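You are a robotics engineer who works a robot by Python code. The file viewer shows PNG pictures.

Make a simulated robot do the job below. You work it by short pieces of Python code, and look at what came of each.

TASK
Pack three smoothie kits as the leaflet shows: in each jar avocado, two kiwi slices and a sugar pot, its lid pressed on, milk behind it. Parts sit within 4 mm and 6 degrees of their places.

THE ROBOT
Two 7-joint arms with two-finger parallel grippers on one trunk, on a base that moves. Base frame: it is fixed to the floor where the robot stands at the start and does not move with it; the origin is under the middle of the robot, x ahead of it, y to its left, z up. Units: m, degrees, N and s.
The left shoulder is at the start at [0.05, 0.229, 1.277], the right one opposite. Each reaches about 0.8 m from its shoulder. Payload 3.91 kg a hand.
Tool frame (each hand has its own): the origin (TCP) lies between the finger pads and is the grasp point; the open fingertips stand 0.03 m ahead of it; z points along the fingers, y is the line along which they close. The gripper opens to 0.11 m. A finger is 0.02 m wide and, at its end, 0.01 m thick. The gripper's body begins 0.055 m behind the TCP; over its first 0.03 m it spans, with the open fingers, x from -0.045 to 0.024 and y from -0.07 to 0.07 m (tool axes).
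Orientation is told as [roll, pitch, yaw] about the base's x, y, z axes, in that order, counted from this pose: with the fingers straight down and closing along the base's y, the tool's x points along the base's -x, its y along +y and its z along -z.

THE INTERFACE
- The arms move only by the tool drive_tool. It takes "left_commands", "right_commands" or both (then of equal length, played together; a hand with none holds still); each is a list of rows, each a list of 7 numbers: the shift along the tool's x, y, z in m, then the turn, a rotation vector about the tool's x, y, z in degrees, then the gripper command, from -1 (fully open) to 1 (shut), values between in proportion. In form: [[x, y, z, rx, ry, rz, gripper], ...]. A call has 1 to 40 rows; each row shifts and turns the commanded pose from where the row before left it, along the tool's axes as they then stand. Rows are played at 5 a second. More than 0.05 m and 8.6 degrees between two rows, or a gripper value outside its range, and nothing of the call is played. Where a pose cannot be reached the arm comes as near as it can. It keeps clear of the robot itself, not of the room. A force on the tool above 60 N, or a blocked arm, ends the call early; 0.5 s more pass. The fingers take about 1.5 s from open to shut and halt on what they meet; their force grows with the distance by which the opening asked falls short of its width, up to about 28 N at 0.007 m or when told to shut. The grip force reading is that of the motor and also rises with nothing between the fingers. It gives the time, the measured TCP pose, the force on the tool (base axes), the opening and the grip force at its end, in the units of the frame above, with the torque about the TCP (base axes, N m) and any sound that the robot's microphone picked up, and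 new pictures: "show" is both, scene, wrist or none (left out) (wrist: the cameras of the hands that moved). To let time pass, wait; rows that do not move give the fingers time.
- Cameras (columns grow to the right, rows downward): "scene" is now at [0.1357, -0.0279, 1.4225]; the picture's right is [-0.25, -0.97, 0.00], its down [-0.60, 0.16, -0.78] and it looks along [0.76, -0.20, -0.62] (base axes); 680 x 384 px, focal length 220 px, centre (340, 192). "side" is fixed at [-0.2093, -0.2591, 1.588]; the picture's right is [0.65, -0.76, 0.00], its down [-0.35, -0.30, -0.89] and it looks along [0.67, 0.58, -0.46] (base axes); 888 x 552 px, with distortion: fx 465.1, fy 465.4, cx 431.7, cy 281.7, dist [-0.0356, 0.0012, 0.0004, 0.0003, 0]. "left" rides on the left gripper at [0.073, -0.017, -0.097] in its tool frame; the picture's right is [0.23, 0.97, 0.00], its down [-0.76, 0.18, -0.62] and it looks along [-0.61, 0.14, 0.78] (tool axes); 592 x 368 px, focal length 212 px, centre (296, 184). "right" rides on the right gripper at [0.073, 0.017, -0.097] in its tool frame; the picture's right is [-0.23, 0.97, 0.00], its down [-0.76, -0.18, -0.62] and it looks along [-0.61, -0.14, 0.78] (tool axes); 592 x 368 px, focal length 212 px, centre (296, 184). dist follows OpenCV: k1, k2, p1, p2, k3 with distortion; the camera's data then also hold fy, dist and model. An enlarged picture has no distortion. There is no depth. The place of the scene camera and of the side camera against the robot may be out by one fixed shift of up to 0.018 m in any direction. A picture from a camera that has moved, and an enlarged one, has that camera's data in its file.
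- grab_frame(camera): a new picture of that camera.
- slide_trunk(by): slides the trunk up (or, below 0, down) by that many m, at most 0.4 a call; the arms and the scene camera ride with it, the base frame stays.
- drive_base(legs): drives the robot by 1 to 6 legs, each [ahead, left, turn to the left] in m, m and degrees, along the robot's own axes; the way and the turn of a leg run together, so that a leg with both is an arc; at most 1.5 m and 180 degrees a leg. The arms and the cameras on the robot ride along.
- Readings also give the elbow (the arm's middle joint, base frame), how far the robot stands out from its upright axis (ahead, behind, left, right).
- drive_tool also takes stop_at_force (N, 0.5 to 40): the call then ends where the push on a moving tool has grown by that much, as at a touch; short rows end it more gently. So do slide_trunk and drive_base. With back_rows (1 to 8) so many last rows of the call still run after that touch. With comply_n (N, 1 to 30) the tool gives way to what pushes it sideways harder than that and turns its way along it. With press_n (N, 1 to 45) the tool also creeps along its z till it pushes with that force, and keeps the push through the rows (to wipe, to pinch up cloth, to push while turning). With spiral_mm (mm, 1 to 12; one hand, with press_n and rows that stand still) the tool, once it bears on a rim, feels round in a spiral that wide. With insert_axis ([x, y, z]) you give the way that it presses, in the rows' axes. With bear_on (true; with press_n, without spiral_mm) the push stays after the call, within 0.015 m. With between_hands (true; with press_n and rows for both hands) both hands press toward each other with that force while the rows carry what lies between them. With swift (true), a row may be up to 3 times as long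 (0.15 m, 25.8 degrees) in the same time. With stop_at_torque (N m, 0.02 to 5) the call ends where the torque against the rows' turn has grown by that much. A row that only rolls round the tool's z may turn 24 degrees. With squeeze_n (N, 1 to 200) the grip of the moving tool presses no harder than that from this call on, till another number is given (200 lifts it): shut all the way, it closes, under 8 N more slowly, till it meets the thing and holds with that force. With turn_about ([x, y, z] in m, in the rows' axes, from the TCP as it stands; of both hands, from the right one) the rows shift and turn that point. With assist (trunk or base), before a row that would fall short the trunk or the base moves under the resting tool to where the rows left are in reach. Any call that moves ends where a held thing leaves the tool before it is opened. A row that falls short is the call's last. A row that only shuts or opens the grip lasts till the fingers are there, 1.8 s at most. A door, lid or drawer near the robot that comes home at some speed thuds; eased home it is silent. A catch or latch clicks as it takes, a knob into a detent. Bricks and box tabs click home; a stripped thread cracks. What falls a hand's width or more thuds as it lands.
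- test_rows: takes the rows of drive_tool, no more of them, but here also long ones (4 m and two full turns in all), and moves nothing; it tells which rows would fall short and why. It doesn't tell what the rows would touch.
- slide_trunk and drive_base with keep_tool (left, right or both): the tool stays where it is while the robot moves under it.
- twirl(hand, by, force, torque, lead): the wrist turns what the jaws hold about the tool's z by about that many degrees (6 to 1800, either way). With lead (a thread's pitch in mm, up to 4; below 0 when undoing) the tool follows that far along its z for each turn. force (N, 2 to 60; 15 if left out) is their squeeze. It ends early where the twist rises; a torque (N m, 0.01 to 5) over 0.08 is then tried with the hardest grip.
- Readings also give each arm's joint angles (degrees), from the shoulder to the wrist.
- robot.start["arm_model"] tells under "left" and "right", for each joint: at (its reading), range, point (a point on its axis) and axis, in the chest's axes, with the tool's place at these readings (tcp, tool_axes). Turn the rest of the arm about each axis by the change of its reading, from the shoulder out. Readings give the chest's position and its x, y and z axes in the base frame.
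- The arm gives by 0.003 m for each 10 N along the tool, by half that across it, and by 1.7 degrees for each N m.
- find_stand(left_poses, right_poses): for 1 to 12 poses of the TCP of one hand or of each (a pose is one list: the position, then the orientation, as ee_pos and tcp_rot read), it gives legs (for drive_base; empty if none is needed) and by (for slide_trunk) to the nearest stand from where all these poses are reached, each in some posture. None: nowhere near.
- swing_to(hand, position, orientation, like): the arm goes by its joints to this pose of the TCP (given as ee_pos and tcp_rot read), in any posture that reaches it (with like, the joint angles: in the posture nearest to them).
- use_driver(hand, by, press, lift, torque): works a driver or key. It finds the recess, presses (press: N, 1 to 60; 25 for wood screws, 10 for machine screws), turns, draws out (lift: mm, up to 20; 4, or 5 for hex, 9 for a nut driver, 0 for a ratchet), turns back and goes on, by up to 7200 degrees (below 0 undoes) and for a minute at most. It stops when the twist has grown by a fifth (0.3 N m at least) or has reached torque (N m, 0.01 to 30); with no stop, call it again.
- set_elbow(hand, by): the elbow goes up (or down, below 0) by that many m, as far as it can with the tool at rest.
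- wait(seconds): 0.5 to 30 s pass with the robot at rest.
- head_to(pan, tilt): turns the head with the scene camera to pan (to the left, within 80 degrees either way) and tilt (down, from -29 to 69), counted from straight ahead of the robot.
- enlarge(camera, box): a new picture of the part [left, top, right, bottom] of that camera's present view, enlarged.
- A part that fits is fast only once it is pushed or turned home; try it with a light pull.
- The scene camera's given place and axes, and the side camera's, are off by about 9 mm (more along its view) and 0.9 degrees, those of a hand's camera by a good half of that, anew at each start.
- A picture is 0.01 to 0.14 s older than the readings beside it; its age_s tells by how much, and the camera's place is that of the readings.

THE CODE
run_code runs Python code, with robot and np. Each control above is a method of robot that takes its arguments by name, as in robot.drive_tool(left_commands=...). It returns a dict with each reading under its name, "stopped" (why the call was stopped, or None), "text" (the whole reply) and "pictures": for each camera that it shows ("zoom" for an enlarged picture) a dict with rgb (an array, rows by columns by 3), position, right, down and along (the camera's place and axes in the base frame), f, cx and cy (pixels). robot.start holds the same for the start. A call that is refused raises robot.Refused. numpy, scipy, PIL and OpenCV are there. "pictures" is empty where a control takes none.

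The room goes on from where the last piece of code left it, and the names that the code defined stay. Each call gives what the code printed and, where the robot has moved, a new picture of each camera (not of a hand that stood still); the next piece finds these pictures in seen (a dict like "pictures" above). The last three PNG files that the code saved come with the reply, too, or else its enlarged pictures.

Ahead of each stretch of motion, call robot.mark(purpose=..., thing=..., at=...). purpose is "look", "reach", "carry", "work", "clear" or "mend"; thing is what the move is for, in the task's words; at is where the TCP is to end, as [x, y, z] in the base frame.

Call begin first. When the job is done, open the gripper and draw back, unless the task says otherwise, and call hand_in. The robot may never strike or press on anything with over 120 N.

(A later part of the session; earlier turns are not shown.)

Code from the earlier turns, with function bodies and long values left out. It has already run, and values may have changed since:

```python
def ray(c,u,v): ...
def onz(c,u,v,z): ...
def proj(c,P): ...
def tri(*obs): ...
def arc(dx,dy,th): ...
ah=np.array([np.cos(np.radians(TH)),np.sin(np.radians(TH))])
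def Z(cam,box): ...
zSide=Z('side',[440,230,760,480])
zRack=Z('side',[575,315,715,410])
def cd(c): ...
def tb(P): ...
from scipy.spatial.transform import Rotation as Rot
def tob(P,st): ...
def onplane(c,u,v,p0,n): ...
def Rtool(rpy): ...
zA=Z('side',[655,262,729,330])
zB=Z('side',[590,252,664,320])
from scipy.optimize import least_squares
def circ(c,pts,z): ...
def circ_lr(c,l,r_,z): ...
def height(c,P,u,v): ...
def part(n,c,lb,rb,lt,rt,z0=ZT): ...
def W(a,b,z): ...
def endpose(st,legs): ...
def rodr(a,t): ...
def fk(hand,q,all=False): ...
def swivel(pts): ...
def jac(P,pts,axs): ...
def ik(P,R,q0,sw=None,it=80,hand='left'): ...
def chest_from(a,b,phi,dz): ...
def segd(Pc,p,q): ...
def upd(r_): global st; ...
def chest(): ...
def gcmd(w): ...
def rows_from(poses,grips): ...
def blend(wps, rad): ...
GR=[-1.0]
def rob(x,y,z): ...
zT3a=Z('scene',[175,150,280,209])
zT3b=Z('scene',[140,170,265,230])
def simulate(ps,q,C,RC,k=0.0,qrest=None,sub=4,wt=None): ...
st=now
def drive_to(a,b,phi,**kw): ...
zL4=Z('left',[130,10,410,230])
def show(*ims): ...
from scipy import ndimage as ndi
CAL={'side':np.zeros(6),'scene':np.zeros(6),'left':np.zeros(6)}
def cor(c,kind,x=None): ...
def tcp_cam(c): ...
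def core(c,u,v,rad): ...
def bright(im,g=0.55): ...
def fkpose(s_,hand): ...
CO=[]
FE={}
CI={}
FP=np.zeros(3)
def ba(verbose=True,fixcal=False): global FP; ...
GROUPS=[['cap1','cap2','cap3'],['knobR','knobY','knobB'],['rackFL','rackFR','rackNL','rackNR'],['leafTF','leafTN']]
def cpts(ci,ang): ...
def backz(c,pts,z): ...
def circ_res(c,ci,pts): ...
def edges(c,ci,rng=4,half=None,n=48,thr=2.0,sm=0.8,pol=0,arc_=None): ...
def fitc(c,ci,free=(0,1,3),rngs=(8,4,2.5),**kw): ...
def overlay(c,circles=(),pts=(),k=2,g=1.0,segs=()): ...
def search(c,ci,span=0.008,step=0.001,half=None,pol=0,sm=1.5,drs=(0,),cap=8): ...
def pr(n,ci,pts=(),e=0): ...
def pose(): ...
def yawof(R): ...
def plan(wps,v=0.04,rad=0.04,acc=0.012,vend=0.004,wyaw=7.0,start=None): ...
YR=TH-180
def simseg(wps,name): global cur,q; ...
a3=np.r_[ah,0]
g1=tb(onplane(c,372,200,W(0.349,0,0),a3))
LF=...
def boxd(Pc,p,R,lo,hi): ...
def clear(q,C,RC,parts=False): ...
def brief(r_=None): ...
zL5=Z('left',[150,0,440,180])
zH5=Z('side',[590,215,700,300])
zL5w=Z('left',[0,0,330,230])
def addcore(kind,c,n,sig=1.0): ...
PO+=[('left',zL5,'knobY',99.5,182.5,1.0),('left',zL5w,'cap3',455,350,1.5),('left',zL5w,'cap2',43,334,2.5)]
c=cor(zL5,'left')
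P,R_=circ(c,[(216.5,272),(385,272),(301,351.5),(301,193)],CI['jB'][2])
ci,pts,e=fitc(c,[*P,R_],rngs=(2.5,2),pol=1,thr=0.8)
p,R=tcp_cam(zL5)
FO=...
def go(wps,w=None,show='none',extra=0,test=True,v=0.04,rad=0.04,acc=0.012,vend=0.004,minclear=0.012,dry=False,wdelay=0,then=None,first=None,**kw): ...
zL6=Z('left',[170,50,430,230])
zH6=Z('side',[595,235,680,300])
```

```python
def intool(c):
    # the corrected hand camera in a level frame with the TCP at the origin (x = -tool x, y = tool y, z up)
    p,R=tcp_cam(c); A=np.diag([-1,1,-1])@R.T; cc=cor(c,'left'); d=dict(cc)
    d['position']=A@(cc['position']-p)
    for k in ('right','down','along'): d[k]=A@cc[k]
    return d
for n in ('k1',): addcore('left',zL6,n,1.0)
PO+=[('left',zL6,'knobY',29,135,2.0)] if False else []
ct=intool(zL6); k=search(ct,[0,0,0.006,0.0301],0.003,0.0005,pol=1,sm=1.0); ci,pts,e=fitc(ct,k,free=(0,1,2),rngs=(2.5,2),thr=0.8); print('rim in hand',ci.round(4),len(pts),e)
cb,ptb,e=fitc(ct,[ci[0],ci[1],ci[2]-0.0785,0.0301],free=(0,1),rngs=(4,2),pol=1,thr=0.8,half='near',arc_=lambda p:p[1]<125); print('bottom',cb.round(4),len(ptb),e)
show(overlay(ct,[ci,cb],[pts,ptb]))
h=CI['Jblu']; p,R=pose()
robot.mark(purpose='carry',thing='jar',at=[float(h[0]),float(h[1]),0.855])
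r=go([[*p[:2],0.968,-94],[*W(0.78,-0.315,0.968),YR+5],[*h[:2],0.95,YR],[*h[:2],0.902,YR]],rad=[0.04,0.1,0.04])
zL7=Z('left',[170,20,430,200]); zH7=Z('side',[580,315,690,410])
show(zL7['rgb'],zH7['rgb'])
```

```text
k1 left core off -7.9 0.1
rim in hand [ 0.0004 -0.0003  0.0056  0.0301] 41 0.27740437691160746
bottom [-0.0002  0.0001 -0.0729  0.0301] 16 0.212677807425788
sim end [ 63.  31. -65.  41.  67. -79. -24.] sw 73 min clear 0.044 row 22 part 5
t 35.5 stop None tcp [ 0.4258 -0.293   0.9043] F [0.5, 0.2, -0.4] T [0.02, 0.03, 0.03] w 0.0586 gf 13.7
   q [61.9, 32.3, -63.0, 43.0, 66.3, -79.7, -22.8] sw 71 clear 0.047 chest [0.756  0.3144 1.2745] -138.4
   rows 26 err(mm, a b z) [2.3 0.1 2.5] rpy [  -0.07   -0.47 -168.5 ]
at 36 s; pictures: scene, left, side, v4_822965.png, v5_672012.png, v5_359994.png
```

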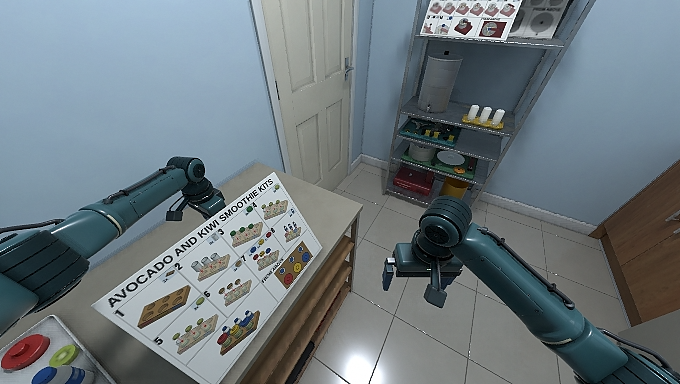

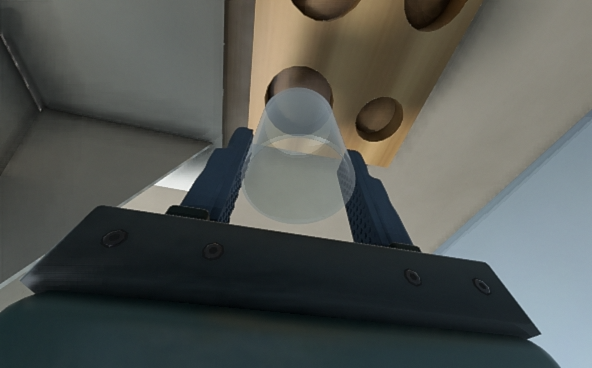

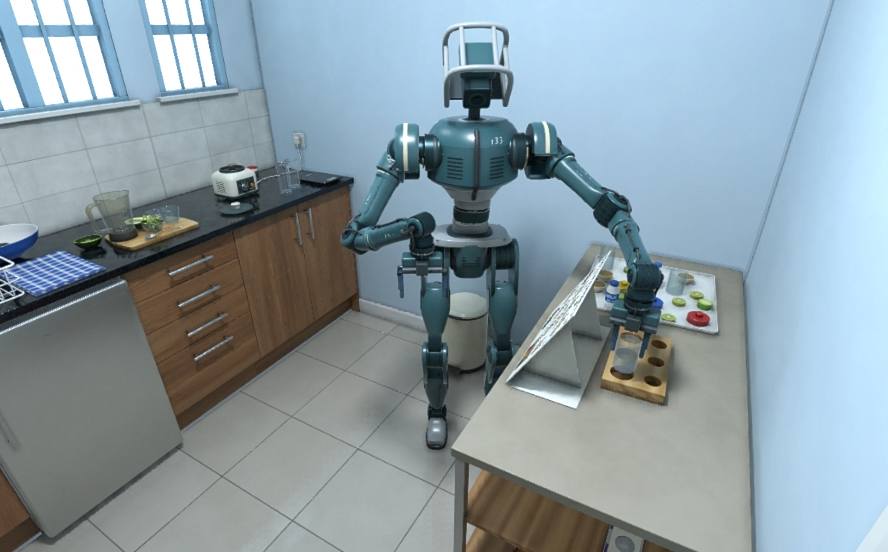

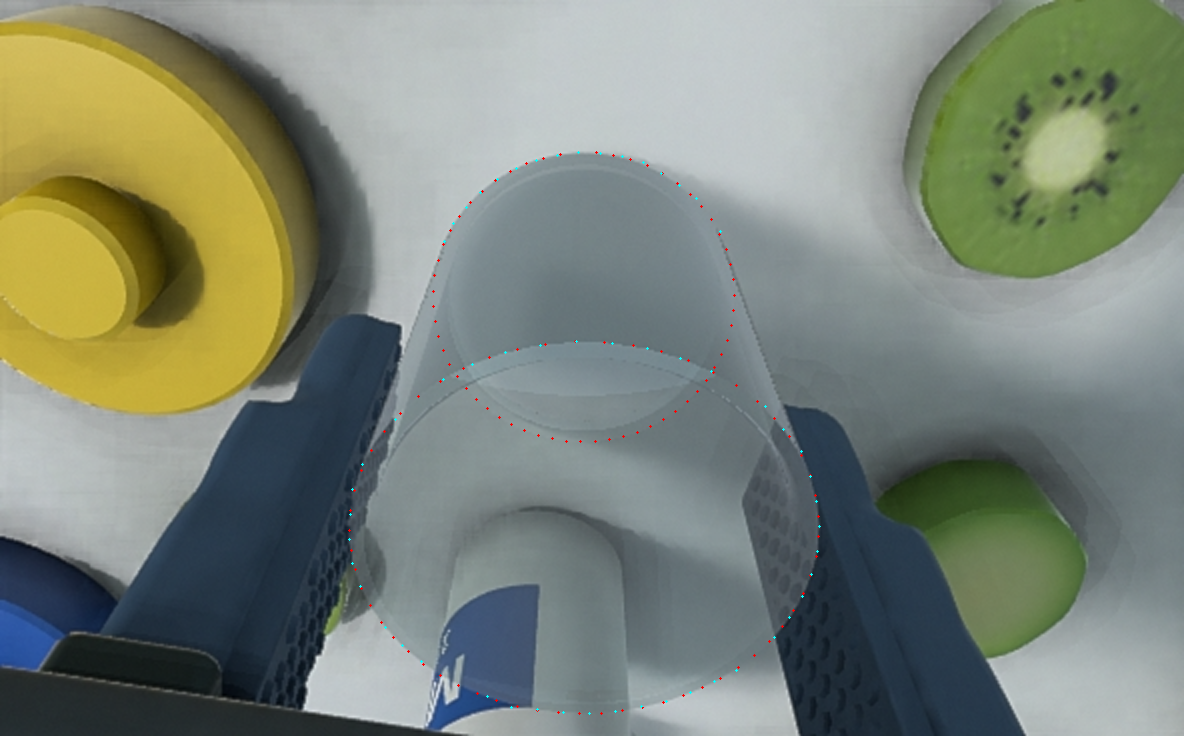

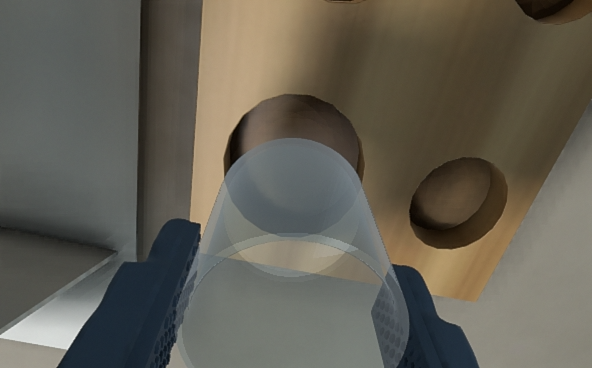

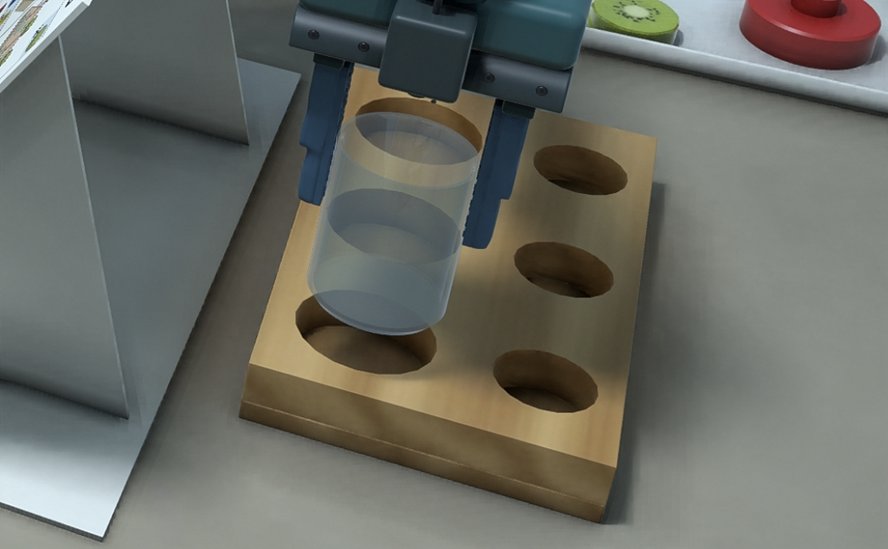

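```python
def t2w(c,x):
    p,R=tcp_cam(c); return p+R@np.diag([-1,1,-1])@np.array(x[:3])
c=cor(zL7,'left'); hs=[];ps=[]
for n in ('Jblu','Mblu'):
    k=search(c,CI[n],0.004,0.001,pol=1); k1,pts,e=fitc(c,k,free=(0,1,2),rngs=(4,2.5),pol=1); pr(n+' r fixed',k1,pts,e)
    k2,pts,e=fitc(c,k,free=(0,1,3),rngs=(4,2.5),pol=1); pr(n+' z fixed',k2,pts,e); hs.append(k2); ps.append(pts)
ct=intool(zL7); cb,ptb,e=fitc(ct,[-0.0002,0.0001,-0.0729,0.0301],free=(0,1),rngs=(3,2),thr=0.8,half='near',arc_=lambda p:p[1]<190); print('bottom in hand',cb.round(4),len(ptb),e)
JB=t2w(zL7,cb); print('jar bottom (hand cam)',tb(JB))
im1=overlay(c,hs+[[*JB,0.0301]],ps+[ptb])
c=cor(zH7,'side'); k=search(c,[*JB,0.0301],0.004,0.0005,half='near'); k,pts,e=fitc(c,k,free=(0,1),rngs=(3,2),half='near'); pr('jar bottom (side)',k,pts,e)
k3,pt3,e=fitc(c,CI['Jblu'],free=(0,1),rngs=(3,2),half='near',pol=1); pr('hole (side)',k3,pt3,e)
show(im1,overlay(c,[[*JB,0.0301],k3],[pts,pt3],k=1))
C,RC=chest(); P,R=fk('left',st['left_joint angles']); print('fk',tb(C+RC@P),Rot.from_matrix(RC@R@np.diag([-1,1,-1])).as_euler('xyz',degrees=True),'reading',st['left_tcp_rot'],'cam',tb(tcp_cam(zL7)[0]))
```

```text
Jblu r fixed [ 0.4316 -0.2903  0.8091] r 0.0305 7 0.19
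Jblu z fixed [ 0.4312 -0.2903  0.8079] r 0.0307 7 0.19
Mblu r fixed [ 0.4344 -0.3648  0.8108] r 0.0217 5 0.67
Mblu z fixed [ 0.4335 -0.3661  0.8079] r 0.0221 5 0.69
bottom in hand [-0.0001  0.     -0.0729  0.0301] 18 0.09420810919679737
jar bottom (hand cam) [ 0.4275 -0.2931  0.8316]
jar bottom (side) [ 0.4233 -0.2934  0.8316] r 0.0301 16 0.57
hole (side) [ 0.4255 -0.2934  0.8079] r 0.0305 21 0.14
fk [ 0.4265 -0.2924  0.9054] [  -0.0804804    -0.53123309 -168.525184  ] reading [-0.1, -0.4, -168.5] cam [ 0.428  -0.2932  0.9045]
at 36 s; pictures: v5_390551.png, v5_683203.png
```

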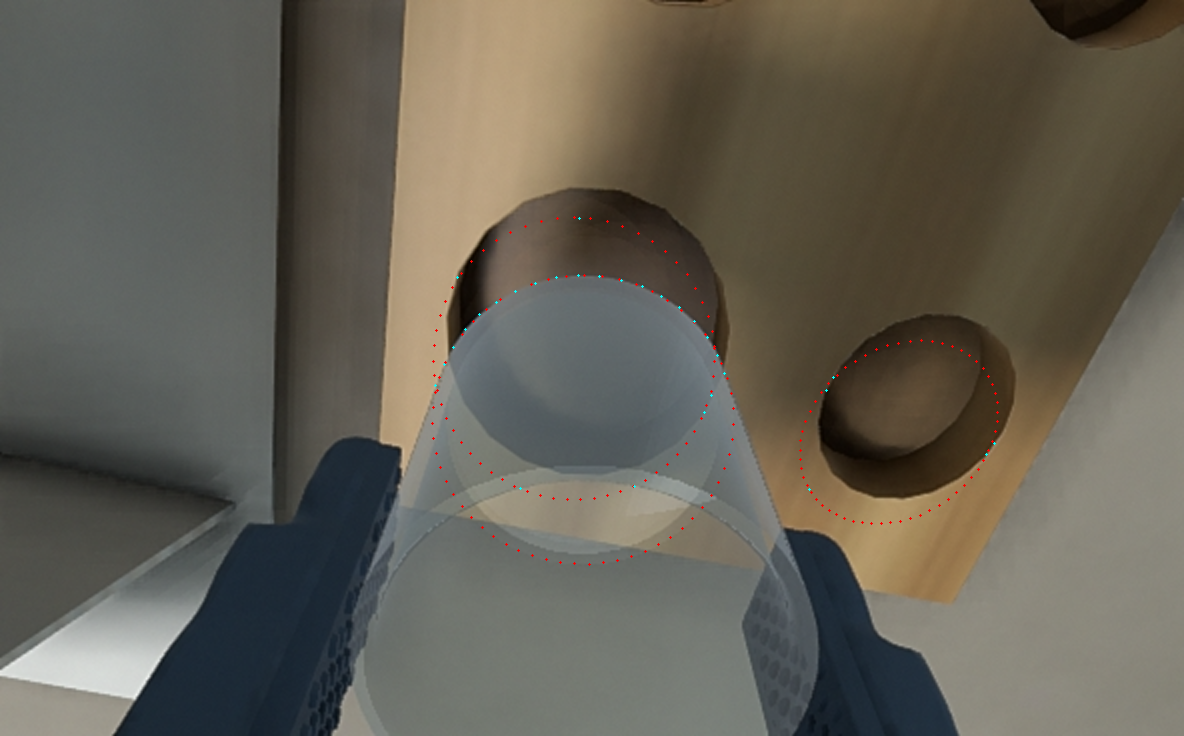

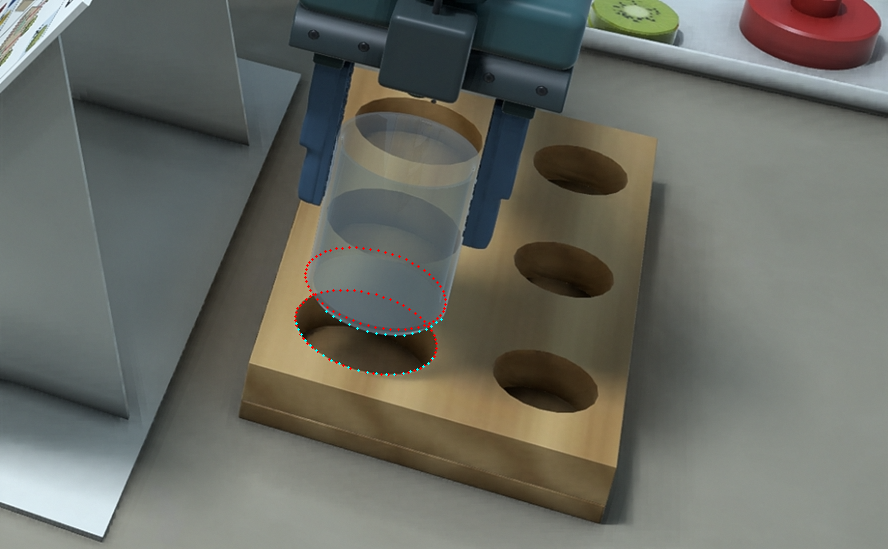

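```python
c=cor(zL7,'left'); hs=[];ps=[]
for n in ('Jblu','Mblu'):
    k=search(c,CI[n],0.016,0.0015,pol=1); k1,pts,e=fitc(c,k,free=(0,1,2),rngs=(4,2.5),pol=1); pr(n+' r fixed',k1,pts,e); hs.append(k1); ps.append(pts); CO.append(('left',zL7,n,pts,1.5))
zL7w=Z('left',[200,0,520,199]); c2=cor(zL7w,'left')
PO.append(('left',zL7,'rackNR',476,301,1.0))
D3=np.diag([-1.,1,-1])
STN={}
def skey(p): return tuple(np.round(p,4))
HO=[]  # in-hand circle observations: kind,cam,station cam,name,pts,sigma
ct=intool(zL7); cb,ptb,e=fitc(ct,[-0.0002,0.0001,-0.0729,0.0301],free=(0,1),rngs=(3,2),thr=0.8,half='near',arc_=lambda p:p[1]<190)
CI['h1b']=cb; HO.append(('left',zL7,zL7,'h1b',ptb,1.5))
ct=intool(zL6); k,pts,e=fitc(ct,[0.0004,-0.0003,0.0056,0.0301],free=(0,1,2),rngs=(2.5,2),thr=0.8); CI['h1t']=k; HO.append(('left',zL6,zL6,'h1t',pts,1.5))
c=cor(zH7,'side'); k=search(c,[*JB,0.0301],0.005,0.0005,half='near'); k,pts,e=fitc(c,k,free=(0,1),rngs=(3,2),half='near'); HO.append(('side',zH7,zL7,'h1b',pts,2.0))
JT=t2w(zL7,CI['h1t']); k=search(c,[*JT,0.0301],0.005,0.0005,half='far'); kt,pt2,e=fitc(c,k,free=(0,1),rngs=(3,2),half='far'); pr('rim side',kt,pt2,e); print(tb(JT)); HO.append(('side',zH7,zL7,'h1t',pt2,2.0))
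RG=[['jB','h1b','h1t'],['Jred','Jyel','Jblu'],['Mred','Myel','Mblu']]
def moved(c,p,R,p2,R2):
    A=R2@R.T; d=dict(c); d['position']=p2+A@(np.array(c['position'])-p)
    for k in ('right','down','along'): d[k]=A@np.array(c[k])
    return d
def ba(verbose=True):
    global FP
    names=sorted({o[2] for o in PO}); cn=sorted({o[2] for o in CO}|{o[3] for o in HO})
    tc={id(c):tcp_cam(c) for c in [o[1] for o in PO+CO+FO if o[0]=='left']+[o[2] for o in HO]}
    sk=sorted({skey(p) for p,R in tc.values()}|{skey(o[2]) for o in FO})
    for n in names:
        if n not in FE:
            ob=[(cor(o[1],o[0]),o[3],o[4]) for o in PO if o[2]==n]; FE[n]=tri(*ob)[0] if len(ob)>1 else onz(*ob[0],0.786)
    x0=np.r_[CAL['side'],CAL['scene'],CAL['left'],FP,np.concatenate([FE[n] for n in names]),np.concatenate([CI[n] for n in cn]),np.concatenate([STN.get(k,np.zeros(6)) for k in sk])]
    pri=np.r_[[0.012]*3,[0.012]*3,[0.012]*3,[0.012]*3,[0.007]*3,[0.004]*3,0.0015,0.0004,0.0005]
    o0=21+3*len(names); o1=o0+4*len(cn); spri=np.tile([0.0008]*3+[0.0015]*3,len(sk))
    def res(x,parts=False):
        cal={'side':x[:6],'scene':x[6:12],'left':x[12:18]}; fp=x[18:21]; cache={}
        sx_={k:x[o1+6*i:o1+6*i+6] for i,k in enumerate(sk)}; sR={k:Rot.from_rotvec(v[3:]).as_matrix() for k,v in sx_.items()}
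        def stn(p,R): k=skey(p); return p+sx_[k][:3],sR[k]@R
        def cc(c,k):
            if id(c) not in cache:
                d=cor(c,k,cal[k])
                if k=='left': d=moved(d,*tc[id(c)],*stn(*tc[id(c)]))
                cache[id(c)]=d
            return cache[id(c)]
        fe={n:x[21+3*i:24+3*i] for i,n in enumerate(names)}; ci={n:x[o0+4*i:o0+4*i+4] for i,n in enumerate(cn)}
        r1=[(proj(cc(c,k),fe[n])-[u,v])/s for k,c,n,u,v,s in PO]; r2=[]
        for k,c,p,R,w,(sx,sy,o_),u,v,s in FO:
            p,R=stn(p,R); r2.append((proj(cc(c,k),p+R@[sx*(0.01+fp[1]),sy*(w/2+fp[0]*(1-o_)+0.01*o_),0.03+fp[2]])-[u,v])/s)
        r3=[circ_res(cc(c,k),ci[n],pts)/s for k,c,n,pts,s in CO]
        for k,c,sc,n,pts,s in HO:
            if id(c) not in tc and k=='left': tc[id(c)]=tcp_cam(c)
            r3.append(circ_res(moved(cc(c,k),*stn(*tc[id(sc)]),np.zeros(3),D3),ci[n],pts)/s)
        kz=[fe[n][2] for n in names if n[0]=='k' and n[1].isdigit()]; r4=[(np.array(kz)-np.mean(kz))/0.0004]
        for grp in GROUPS:
            zz=[fe[n][2] if n in fe else ci[n][2] for n in grp if n in fe or n in ci]
            if len(zz)>1: r4.append((np.array(zz)-np.mean(zz))/0.0002)
        for grp in RG:
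            zz=[ci[n][3] for n in grp if n in ci]
            if len(zz)>1: r4.append((np.array(zz)-np.mean(zz))/0.00005)
        if parts: return r1,r2,r3,fe,ci,sx_
        return np.concatenate(r1+r2+r3+r4+[x[:21]/pri,x[o1:]/spri])
    s=least_squares(res,x0,loss='soft_l1',x_scale=0.001,max_nfev=15)
    x=s.x; CAL['side'],CAL['scene'],CAL['left'],FP=x[:6],x[6:12],x[12:18],x[18:21]
    r1,r2,r3,fe,ci,sx_=res(x,True); FE.update(fe); CI.update(ci); STN.update(sx_)
    if verbose:
        for k in CAL: print(k,np.degrees(CAL[k][:3]).round(2),(CAL[k][3:]*1000).round(1))
        print('finger',FP*1000,'cost',s.cost)
        print('big:',[(o[0],o[2],(e*o[5]).round(1).tolist()) for o,e in zip(PO,r1) if np.abs(e).max()>1.5])
        print('circ:',[(o[0],o[-3],round(float(np.abs(e*o[-1]).mean()),2)) for o,e in zip(CO+HO,r3)])
        for k,v in sx_.items(): print(tb(k),(v[:3]*1000).round(1),np.degrees(v[3:]).round(2))
    return s
import time; t0=time.time(); s=ba(); print(time.time()-t0)
for n in CI: pr(n,CI[n]) if n[0]!='h' else print(n,CI[n].round(4))
print([ (n,tb(FE[n])) for n in ('k1','k3','rackNR','leafTF')])
show(overlay(cor(zL7,'left'),[CI['Jblu'],CI['Mblu']],ps),overlay(cor(zH7,'side'),[[*t2w(zL7,CI[n]),CI[n][3]] for n in ('h1b','h1t')]+[CI['Jblu']],[pt2],k=1))
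```

```text
Jblu r fixed [ 0.4366 -0.2921  0.8051] r 0.0305 47 0.25
Mblu r fixed [ 0.4392 -0.3687  0.805 ] r 0.0217 48 0.16
rim side [ 0.4241 -0.2942  0.9101] r 0.0301 21 0.11
[ 0.4276 -0.2929  0.9101]
side [-0.17 -0.37  0.48] [-8.1 -7.4 -3.6]
scene [ 0.11  0.23 -0.46] [ -4.2 -12.3  23.8]
left [ 0.32 -0.3  -0.04] [-0.7  1.1  6.2]
finger [ 0.94771219 -0.13872301 -0.00129512] cost 36.281428544795716
big: [('scene', 'leafTN', [4.8, 3.5])]
circ: [('left', 'jB', 0.15), ('side', 'jB', 0.33), ('side', 'Jred', 0.13), ('side', 'Jyel', 0.15), ('side', 'Jblu', 0.17), ('side', 'Mred', 0.09), ('side', 'Myel', 0.1), ('side', 'Mblu', 0.11), ('scene', 'Jred', 0.84), ('scene', 'Jyel', 0.86), ('scene', 'Jblu', 0.91), ('scene', 'Mred', 0.7), ('scene', 'Myel', 0.66), ('scene', 'Mblu', 0.73), ('left', 'jB', 0.25), ('left', 'Jblu', 0.28), ('left', 'Mblu', 0.18), ('left', 'h1b', 0.22), ('left', 'h1t', 0.31), ('side', 'h1b', 0.64), ('side', 'h1t', 0.33)]
[0.3417 0.2675 0.9633] [-0.1 -0.1 -0.3] [-0.  0.  0.]
[ 0.428  -0.2933  0.9045] [-0.2 -1.  -0.4] [-0.01  0.   -0.01]
[1.1428 0.593  0.9972] [-0.  -0.  -0.1] [-0.  0.  0.]
[ 1.0577 -0.2315  0.8492] [ 1.7 -0.3  0.5] [ 0.   -0.02 -0.01]
[ 1.06   -0.2334  0.9049] [-0.2 -0.8 -0.1] [0.01 0.04 0.04]
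[ 1.0642 -0.2453  0.9975] [0.  0.2 0.4] [ 0.   -0.    0.01]
25.935243129730225
jB [ 1.0593 -0.2327  0.8555] r 0.0300 0 0
Jred [ 0.6188 -0.288   0.8021] r 0.0308 0 0
Jyel [ 0.5269 -0.2906  0.8021] r 0.0308 0 0
Jblu [ 0.4349 -0.2931  0.8021] r 0.0308 0 0
Mred [ 0.6214 -0.365   0.8021] r 0.0219 0 0
Myel [ 0.5294 -0.3677  0.8021] r 0.0219 0 0
Mblu [ 0.4374 -0.3702  0.8021] r 0.0219 0 0
h1b [ 0.0005 -0.0001 -0.0741  0.03  ]
h1t [ 0.0002 -0.0001  0.0054  0.03  ]
[('k1', array([ 1.141 , -0.2031,  0.7873])), ('k3', array([ 0.8273, -0.3753,  0.7871])), ('rackNR', array([ 0.3913, -0.4044,  0.8021])), ('leafTF', array([ 0.6966, -0.1781,  1.0334]))]
at 36 s; pictures: v5_854672.png, v5_475697.png
```

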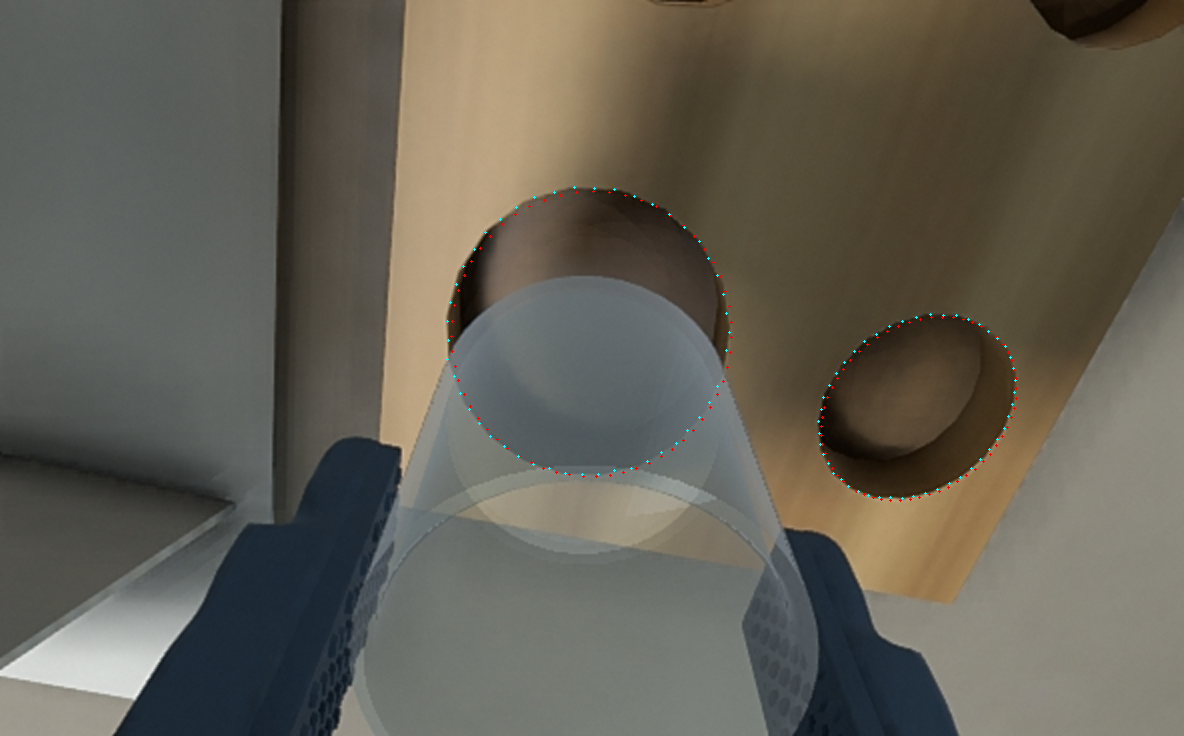

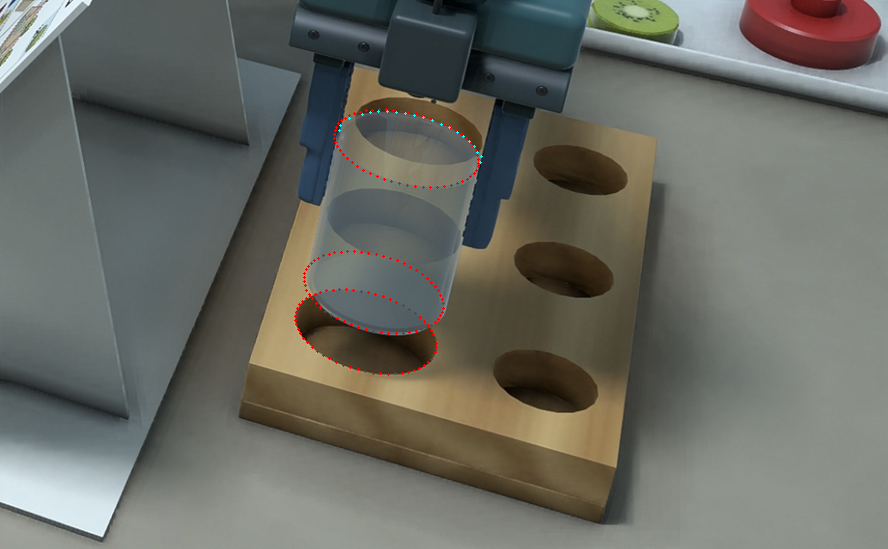

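```python
c=cor(zRack,'side')
for n in ('Jyel','Jblu','Mblu'):
    best=[]
    for z in np.arange(0.770,0.790,0.001):
        k=CI[n].copy(); k[2]=z; toc=np.arctan2(c['position'][1]-k[1],c['position'][0]-k[0]); ang=toc+np.pi+np.linspace(-0.5,0.5,15)
        q=proj(c,cpts(k,ang)); g=ndi.gaussian_filter(c['rgb'].astype(float).sum(2),1); best.append((ndi.map_coordinates(g,[q[:,1]+1,q[:,0]])-ndi.map_coordinates(g,[q[:,1]-2,q[:,0]])).mean())
    print(n,0.770+0.001*np.argmax(best),np.round(best))
P=FE['rackNR']; print('rack foot',height(c,P,542,520))
c=cor(zL7,'left'); k=CI['Mblu'].copy(); k[2]=0.778; k,pts,e=fitc(c,k,free=(2,),half='far',rngs=(4,2),arc_=lambda p:p[1]<236 and p[0]<492 and p[1]>190); pr('M floor',k,pts,e)
def locate(c,items,span=0.004,freez=True,verbose=True):
    # true TCP pose from known circles seen by the hand camera; items: (circle, fit options)
    p,R=tcp_cam(c); cc=cor(c,'left'); obs=[]
    for ci,kw in items:
        k=search(cc,ci,span,0.001,half=kw.get('half'),pol=kw.get('pol',0)); k,pts,e=fitc(cc,k,free=(0,1),rngs=(4,2.5),**kw); obs.append((np.array(ci),pts))
        if verbose: print('   seen',((tb(k[:3])-tb(ci[:3]))*1000).round(1),len(pts),round(e,2))
    def f(x): return np.concatenate([circ_res(cc,ci-np.r_[x,0],pts) for ci,pts in obs]+[x/np.array([0.003,0.003,0.0007 if freez else 0.00001])])
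    s=least_squares(f,np.zeros(3),loss='soft_l1',f_scale=0.5,x_scale=0.001)
    if verbose: print('   tcp',tb(p+s.x),'shift',((tb(p+s.x)-tb(p))*1000).round(1))
    return p+s.x,R
p,R=locate(zL7,[(CI['Jblu'],dict(pol=1)),(CI['Mblu'],dict(pol=1))])
print('bottom',tb(p+R@D3@CI['h1b'][:3]))
```

```text
Jyel 0.78 [  2.   4.   5.   7.  10.  12.  15.  21.  21.  33.  84.  65.  -0. -16. -17. -16. -15. -14. -14. -15. -14.]
Jblu 0.78 [  2.   5.   6.   6.   7.  10.  14.  21.  27.  40.  84.  61.  -3. -16. -16. -15. -15. -16. -15. -13. -10.]
Mblu 0.78 [ 68.  76.  54.  44.  32.  16.  14.  16.  14.  28.  79.  58.  -2. -10.  -9.  -9. -10. -10.  -8.  -5.  -3.]
rack foot 0.7705831935486672
M floor [ 0.4374 -0.3702  0.7793] r 0.0219 17 0.22
   seen [0.3 1.  0. ] 47 0.23
   seen [0.4 0.7 0. ] 48 0.12
   tcp [ 0.4275 -0.2942  0.9041] shift [-0.5 -1.  -0.4]
bottom [ 0.4265 -0.294   0.83  ]
at 36 s; pictures: none, as the robot has not moved
```

```python
def go(wps,w=None,show='none',extra=0,test=True,v=0.04,rad=0.04,acc=0.012,vend=0.004,minclear=0.012,dry=False,wdelay=0,then=None,first=None,start=None,slow=None,**kw):
    p,R=pose() if start is None else start; off=p-pose()[0]
    ps=plan(wps,v,rad,acc,vend,start=[*p,yawof(R)]) if len(wps) else []
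    if slow is not None:  # (z, step): straight on down in short rows
        P,Rn=ps[-1] if ps else (p,R); n=int(np.ceil(abs(P[2]-slow[0])/slow[1])); ps+=[(np.array([P[0],P[1],z]),Rn) for z in np.linspace(P[2],slow[0],n+1)[1:]]
    ps+= [ps[-1]]*extra
    g0=GR[0]; rows=[]
    if first is not None: g0=gcmd(first); rows.append([0,0,0,0,0,0,g0])
    g=g0 if w is None else gcmd(w)
    for i,(P,Rn) in enumerate(ps):
        rows.append([*map(float,R.T@(P-p)),*map(float,np.degrees(Rot.from_matrix(R.T@Rn).as_rotvec())),float(g if i>=wdelay else g0)]); p,R=P,Rn
    if then is not None: g=gcmd(then); rows.append([0,0,0,0,0,0,g])
    if test:
        C,RC=chest(); Q=simulate(ps,st['left_joint angles'],C,RC,sub=2); cl=[clear(x,C,RC) for x in Q]; i=int(np.argmin(cl))
        print('sim end',Q[-1].round(),'sw %.0f'%swivel(fk('left',Q[-1],True)[2]),'min clear %.3f'%cl[i],'row',i,'part',int(np.argmin(clear(Q[i],C,RC,True))))
        t=robot.test_rows(left_commands=rows)['text']
        if t!='every row is in reach': print('TEST:',t); raise RuntimeError('not reachable')
        if cl[i]<minclear: raise RuntimeError('too close')
    if dry: return
    GR[0]=g
    r_=upd(robot.drive_tool(left_commands=rows,show=show,**kw)); brief(r_)
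    p,R=pose(); print('   rows',len(rows),'cam tcp',tb(p),'err(mm)',((tb(p)-tb(ps[-1][0]))*1000).round(1),'rpy',Rot.from_matrix(R@D3).as_euler('xyz',degrees=True).round(2)); return r_
h=CI['Jblu']; tgt=h[:2]-(Rtool([0,0,YR])@D3@CI['h1b'][:3])[:2]
r=go([[*tgt,0.889,YR],[*tgt,0.880,YR]],start=(p,R),v=0.005,acc=0.005,rad=0.004,vend=0.003,slow=(0.852,0.003),stop_at_force=4)
zL8=Z('left',[170,20,430,200]); zH8=Z('side',[580,315,690,410])
show(zL8['rgb'],zH8['rgb'])
```

```text
sim end [ 59.  28. -63.  33.  66. -73. -28.] sw 72 min clear 0.023 row 15 part 2
t 39.3 stop stopped in row 16 (left hand): the force on the tool changed by as much as was asked; the commanded pose now lies on the row's line, as far along as the tool got tcp [ 0.4339 -0.2916  0.858 ] F [-0.6, -0.4, 0.6] T [-0.02, 0.0, 0.02] w 0.0586 gf 14.1
   q [58.8, 28.7, -62.8, 35.4, 65.2, -74.4, -26.8] sw 71 clear 0.025 chest [0.7561 0.3145 1.2745] -138.4
   >> stopped in row 16 (left hand): the force on the tool changed by as much as was asked; the commanded pose now lies on the row's line, as far along as the tool got
   rows 16 cam tcp [ 0.4349 -0.292   0.8576] err(mm) [-0.5  1.2  5.6] rpy [   0.19    0.14 -169.07]
at 39 s; pictures: scene, left, side, v6_774487.png, v6_872726.png
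```

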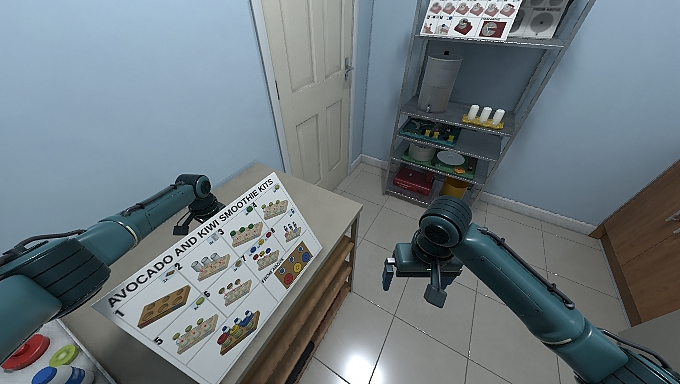

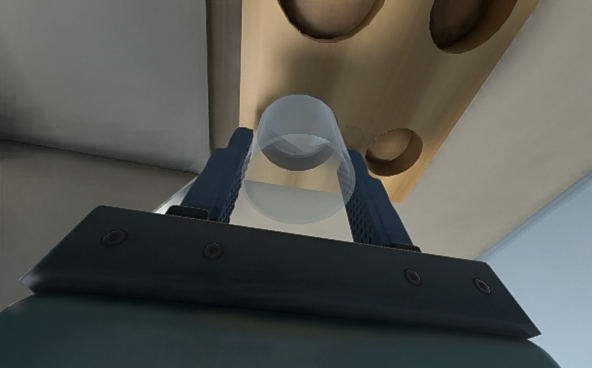

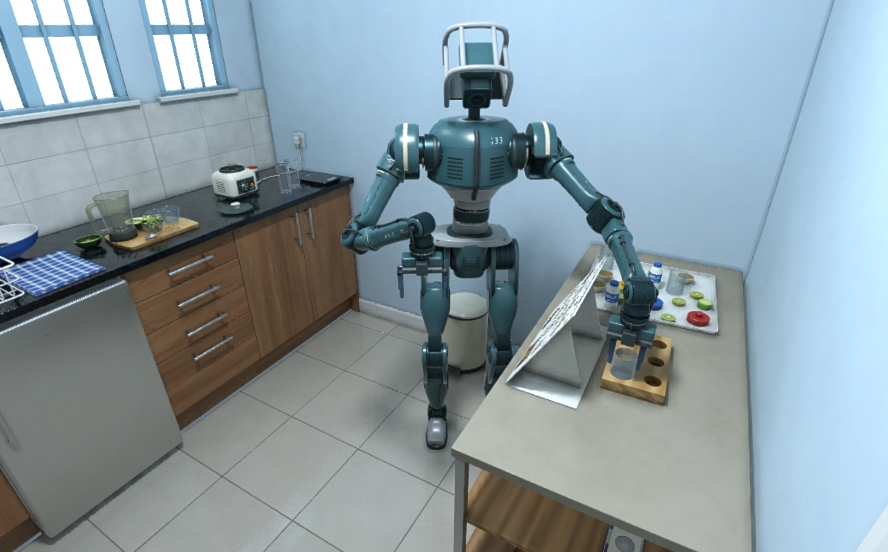

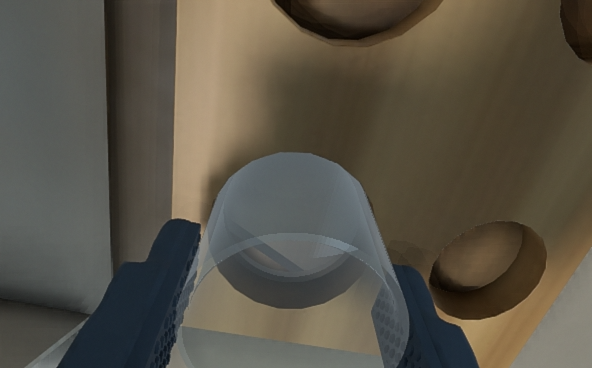

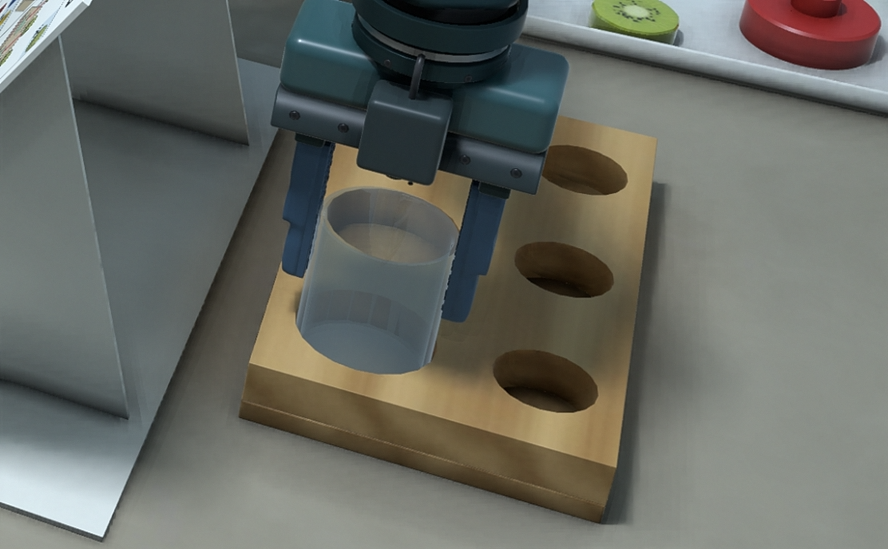

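```python
p,R=locate(zL8,[(CI['Mblu'],dict(pol=1)),(CI['Jyel'],dict(pol=1,arc_=lambda q:q[1]>12))])
ct=intool(zL8); k,pts,e=fitc(ct,CI['h1t'],free=(0,1,2),rngs=(2.5,2),thr=0.8); print('rim in hand',k.round(4),len(pts),e,'rim world',tb(p+R@D3@k[:3]))
zz=Z('side',[560,190,690,300]); zs2=Z('scene',[60,160,290,330])
print(clear(st['left_joint angles'],*chest(),True))
```

```text
seen [-1.4  0.1  0. ] 47 0.31
   seen [-0.7  0.5  0. ] 7 0.46
   tcp [ 0.4358 -0.2929  0.8564] shift [ 0.9 -0.9 -1.2]
rim in hand [ 0.0003 -0.0001  0.0053  0.03  ] 24 0.11029895119825789 rim world [ 0.4355 -0.2927  0.8618]
[0.057 0.042 0.025 0.049 0.069 0.07  0.1   0.063 0.093]
at 39 s; pictures: 123_zoom.png, 124_zoom.png
```

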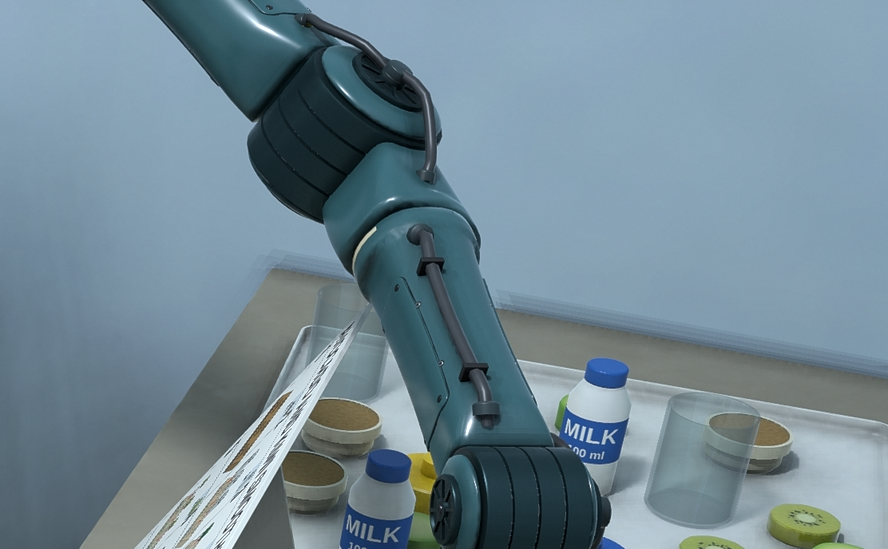

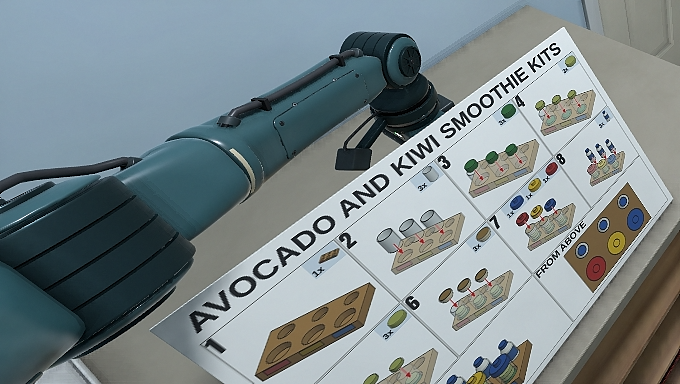

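```python
sA,sB=cor(zA,'side'),cor(zB,'side'); l4=cor(zL4,'left'); s3a,s3b=cor(zT3a,'scene'),cor(zT3b,'scene')
OB={}
def setob(n,P,r_,top): OB[n]=[np.array(P[:2]),r_,top]
ZT=0.776
k=search(sA,[*onz(sA,336,82,0.8555),0.030],0.008,0.001,half='far'); k,pts,e=fitc(sA,k,free=(0,1),half='far',rngs=(3,2)); pr('jC',k,pts,e); setob('jC',k,0.030,0.8555)
s6=cor(zH6,'side'); k=search(s6,[*onz(s6,193,124,0.8555),0.030],0.008,0.001,half='far'); k,pts,e=fitc(s6,k,free=(0,1),half='far',rngs=(3,2)); pr('jA',k,pts,e); setob('jA',k,0.030,0.8555)
print('jA scene',tb(onz(s3b,118,201,0.8555)),'jC scene',tb(onz(s3a,269,69,0.8555)))
for i in range(1,7): setob(f'k{i}',FE[f'k{i}'],0.0235,0.787)
for n,obs in [('a1',[(s3a,450,293),(l4,90,84)]),('a2',[(s3a,100,213),(l4,437,185)]),('a3',[(s3a,438,60),(sA,551,323),(l4,275,337)]),('p1',[(s3b,320,240),(sB,269,172)]),('p2',[(s3b,467,243),(s6,108,413)]),('p3',[(sA,392,115),(l4,427,286)])]:
    P,e=tri(*obs); print(n,tb(P),e); setob(n,P,0.024 if n[0]=='a' else 0.028,P[2])
for n,f in (('lR','knobR'),('lY','knobY'),('lB','knobB')): setob(n,FE[f],0.034,0.793)
for i in (1,2,3): setob(f'm{i}',FE[f'cap{i}'],0.021,0.872)
c=sA; TR=[tb(onz(sA,628,108,0.787)),tb(onz(sB,200,28,0.787)),tb(onz(s3b,3,320,0.787)),tb(onz(s3b,660,300,0.787)),tb(onz(s3a,670,40,0.787)),tb(onz(s3a,110,55,0.787))]; print(TR)
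def cyl(P,r_,z0,z1):
    ang=np.linspace(0,2*np.pi,36,endpoint=False); return np.concatenate([np.c_[P[0]+r_*np.cos(ang),P[1]+r_*np.sin(ang),np.full(36,z)] for z in np.linspace(z0,z1,max(2,int((z1-z0)/0.006)))])
def cloud(skip=()):
    L=[]
    for n,(P,r_,top) in OB.items():
        if n in skip: continue
        if n[0]=='m': L+=[cyl(P,0.021,ZT,0.848),cyl(P,0.0145,0.848,0.873)]
        elif n[0]=='l': L+=[cyl(P,r_,ZT,top),cyl(P,0.012,top,0.806)]
        else: L.append(cyl(P,r_,ZT,top))
    return np.concatenate(L+[RIM,LF])
cn=[W(*TR[i]) for i in (2,3,4,5)]
RIM=np.concatenate([np.linspace(cn[i],cn[(i+1)%4],120) for i in range(4)])
def handclear(Pc,P,yaw,w):
    R=Rtool([0,0,yaw]); d=[boxd(Pc,P,R,[-0.024,-0.06,-0.11],[0.024,0.06,-0.055]),boxd(Pc,P,R,[-0.046,-0.019,-0.11],[0,0.019,-0.055]),np.linalg.norm(Pc-(P+R@[0.08,-0.017,-0.108]),axis=1).min()-0.022]
    for s_ in (1,-1):
        lo,hi=sorted([s_*w/2,s_*(w/2+0.011)]); d.append(boxd(Pc,P,R,[-0.01,lo,0.0],[0.01,hi,0.03]))
        lo,hi=sorted([s_*w/2,s_*(w/2+0.018)]); d.append(boxd(Pc,P,R,[-0.013,lo,-0.07],[0.013,hi,0.005]))
    return min(d)
def yaws(n,z,w,skip=()):
    Pc=cloud((n,)+tuple(skip)); P=np.r_[OB[n][0],z]
    print(n,tb(P)[:2],' '.join(f'{y}:{handclear(Pc,P,y,w)*1000:.0f}' for y in range(-200,-19,10)))
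yaws('jC',0.85,0.08); yaws('jA',0.85,0.08)
for n in OB:
    if n[0] in 'ak': yaws(n,0.808,0.064,('jA','jC'))
    if n[0]=='p': yaws(n,0.816,0.072,('jA','jC'))
```

```text
jC [ 1.0427 -0.3758  0.8555] r 0.0300 19 0.34
jA [ 1.1281 -0.1136  0.8555] r 0.0300 21 0.3
jA scene [ 1.1285 -0.1112  0.8555] jC scene [ 1.0412 -0.3719  0.8555]
a1 [ 0.8835 -0.2093  0.7971] [0.0002, 0.0002]
a2 [ 1.1455 -0.2952  0.7915] [0.0008, 0.0008]
a3 [ 0.9774 -0.4763  0.7936] [0.0006, 0.0006, 0.0012]
p1 [ 1.0318 -0.1319  0.7973] [0.0001, 0.0001]
p2 [ 0.9268 -0.1263  0.7994] [0.0005, 0.0005]
p3 [ 1.1479 -0.4027  0.7981] [0.0015, 0.0015]
[array([ 1.237 , -0.5019,  0.787 ]), array([ 1.208 , -0.0637,  0.787 ]), array([ 1.2149, -0.0687,  0.787 ]), array([ 0.7861, -0.0853,  0.787 ]), array([ 0.8087, -0.5166,  0.787 ]), array([ 1.2382, -0.4935,  0.787 ])]
jC [ 1.0427 -0.3758] -200:3 -190:0 -180:0 -170:0 -160:0 -150:0 -140:5 -130:15 -120:24 -110:31 -100:36 -90:36 -80:34 -70:34 -60:34 -50:30 -40:22 -30:13 -20:3
jA [ 1.1281 -0.1136] -200:33 -190:33 -180:33 -170:33 -160:33 -150:33 -140:33 -130:33 -120:33 -110:33 -100:34 -90:30 -80:29 -70:30 -60:29 -50:30 -40:32 -30:33 -20:33
k1 [ 1.141  -0.2031] -200:26 -190:22 -180:20 -170:21 -160:21 -150:20 -140:22 -130:27 -120:33 -110:36 -100:34 -90:34 -80:34 -70:34 -60:34 -50:34 -40:37 -30:32 -20:26
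k2 [ 0.9785 -0.2945] -200:12 -190:9 -180:7 -170:8 -160:7 -150:7 -140:10 -130:10 -120:1 -110:0 -100:0 -90:0 -80:0 -70:0 -60:0 -50:0 -40:3 -30:6 -20:4
k3 [ 0.8273 -0.3753] -200:0 -190:0 -180:6 -170:13 -160:12 -150:5 -140:0 -130:0 -120:0 -110:0 -100:0 -90:3 -80:5 -70:5 -60:2 -50:0 -40:0 -30:0 -20:0
k4 [ 0.9616 -0.3978] -200:20 -190:14 -180:11 -170:10 -160:11 -150:11 -140:10 -130:12 -120:17 -110:18 -100:22 -90:27 -80:30 -70:32 -60:31 -50:32 -40:32 -30:28 -20:20
k5 [ 1.0428 -0.4497] -200:11 -190:11 -180:10 -170:11 -160:10 -150:10 -140:11 -130:13 -120:17 -110:22 -100:15 -90:9 -80:4 -70:3 -60:4 -50:3 -40:3 -30:6 -20:11
k6 [ 0.8381 -0.1088] -200:0 -190:0 -180:3 -170:6 -160:5 -150:2 -140:0 -130:0 -120:0 -110:0 -100:0 -90:6 -80:7 -70:7 -60:4 -50:0 -40:0 -30:0 -20:0
a1 [ 0.8835 -0.2093] -200:1 -190:3 -180:3 -170:1 -160:0 -150:4 -140:7 -130:0 -120:0 -110:0 -100:0 -90:0 -80:0 -70:0 -60:0 -50:6 -40:14 -30:15 -20:16
a2 [ 1.1455 -0.2952] -200:28 -190:25 -180:23 -170:24 -160:24 -150:23 -140:25 -130:29 -120:31 -110:24 -100:21 -90:22 -80:24 -70:24 -60:22 -50:21 -40:24 -30:31 -20:28
a3 [ 0.9774 -0.4763] -200:0 -190:0 -180:0 -170:0 -160:0 -150:0 -140:0 -130:0 -120:0 -110:0 -100:4 -90:10 -80:5 -70:3 -60:4 -50:4 -40:0 -30:0 -20:0
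p1 [ 1.0318 -0.1319] -200:11 -190:9 -180:8 -170:9 -160:8 -150:8 -140:10 -130:12 -120:16 -110:22 -100:25 -90:25 -80:26 -70:25 -60:21 -50:16 -40:14 -30:14 -20:11
p2 [ 0.9268 -0.1263] -200:2 -190:0 -180:0 -170:0 -160:0 -150:0 -140:0 -130:3 -120:7 -110:12 -100:19 -90:20 -80:19 -70:20 -60:24 -50:16 -40:11 -30:6 -20:2
p3 [ 1.1479 -0.4027] -200:39 -190:35 -180:34 -170:35 -160:35 -150:34 -140:37 -130:42 -120:45 -110:41 -100:38 -90:37 -80:38 -70:37 -60:37 -50:38 -40:41 -30:45 -20:39
at 39 s; pictures: none, as the robot has not moved
```

```python
def release(w,z,thing,dz=None,**kw):
    robot.mark(purpose='clear',thing=thing,at=[*map(float,pose()[0][:2]),z])
    GR[0]=gcmd(w); r_=upd(robot.drive_tool(left_commands=[[0,0,0,0,0,0,GR[0]]],show='none',**kw)); brief(r_); return r_
del OB['jB'] if 'jB' in OB else OB['__']
```

```text
Traceback (most recent call last):
  File "code40", line 5
    del OB['jB'] if 'jB' in OB else OB['__']
        ^^^^^^^^^^^^^^^^^^^^^^^^^^^^^^^^^^^^
SyntaxError: cannot delete conditional expression
at 39 s; pictures: none, as the robot has not moved
```

```python
def release(w,z,thing,**kw):
    robot.mark(purpose='clear',thing=thing,at=[*map(float,pose()[0][:2]),z])
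    GR[0]=gcmd(w); r_=upd(robot.drive_tool(left_commands=[[0,0,0,0,0,0,GR[0]]],show='none',**kw)); print('released',r_['left_grip_width'],r_['left_wrist_force'],r_['stopped'],[l for l in r_['text'].split('\n') if 'sound' in l or 'hear' in l]); return r_
p,R=pose(); t=OB['jC'][0]
wps=[[*p[:2],0.935,YR],[*W(0.78,-0.32,0.935),YR+5],[*t,0.935,-100],[*t,0.903,-100]]
go(wps,rad=[0.03,0.1,0.025],dry=True)
release(0.08,0.935,'jar')
robot.mark(purpose='reach',thing='jar',at=[*map(float,t),0.85])
r=go(wps,rad=[0.03,0.1,0.025])
zL9=Z('left',[150,0,440,180]); zL9w=Z('left',[0,0,370,230]); zH9=Z('side',[580,315,690,410])
c=cor(zL9,'left'); show(overlay(c,[[*t,0.8555,0.03]]),zL9w['rgb'],zH9['rgb'])
```

```text
sim end [  34.  100. -103.   61.  148.  -43.  -29.] sw 158 min clear 0.033 row 0 part 2
released 0.0795 [-0.3, -0.1, 0.5] None []
sim end [  34.  100. -103.   61.  148.  -43.  -29.] sw 158 min clear 0.033 row 0 part 2
t 45.8 stop None tcp [ 1.0419 -0.374   0.9039] F [0.2, 0.2, -0.3] T [0.02, -0.03, -0.02] w 0.0795 gf 0.0
   q [33.4, 101.2, -102.4, 62.6, 147.3, -42.2, -28.4] sw 157 clear 0.315 chest [0.7556 0.3151 1.2732] -138.4
   rows 24 cam tcp [ 1.0425 -0.374   0.9043] err(mm) [-0.2  1.8  1.3] rpy [  0.06   0.05 -99.78]
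at 46 s; pictures: scene, left, side, v8_190949.png, v8_236658.png, v8_27933.png
```

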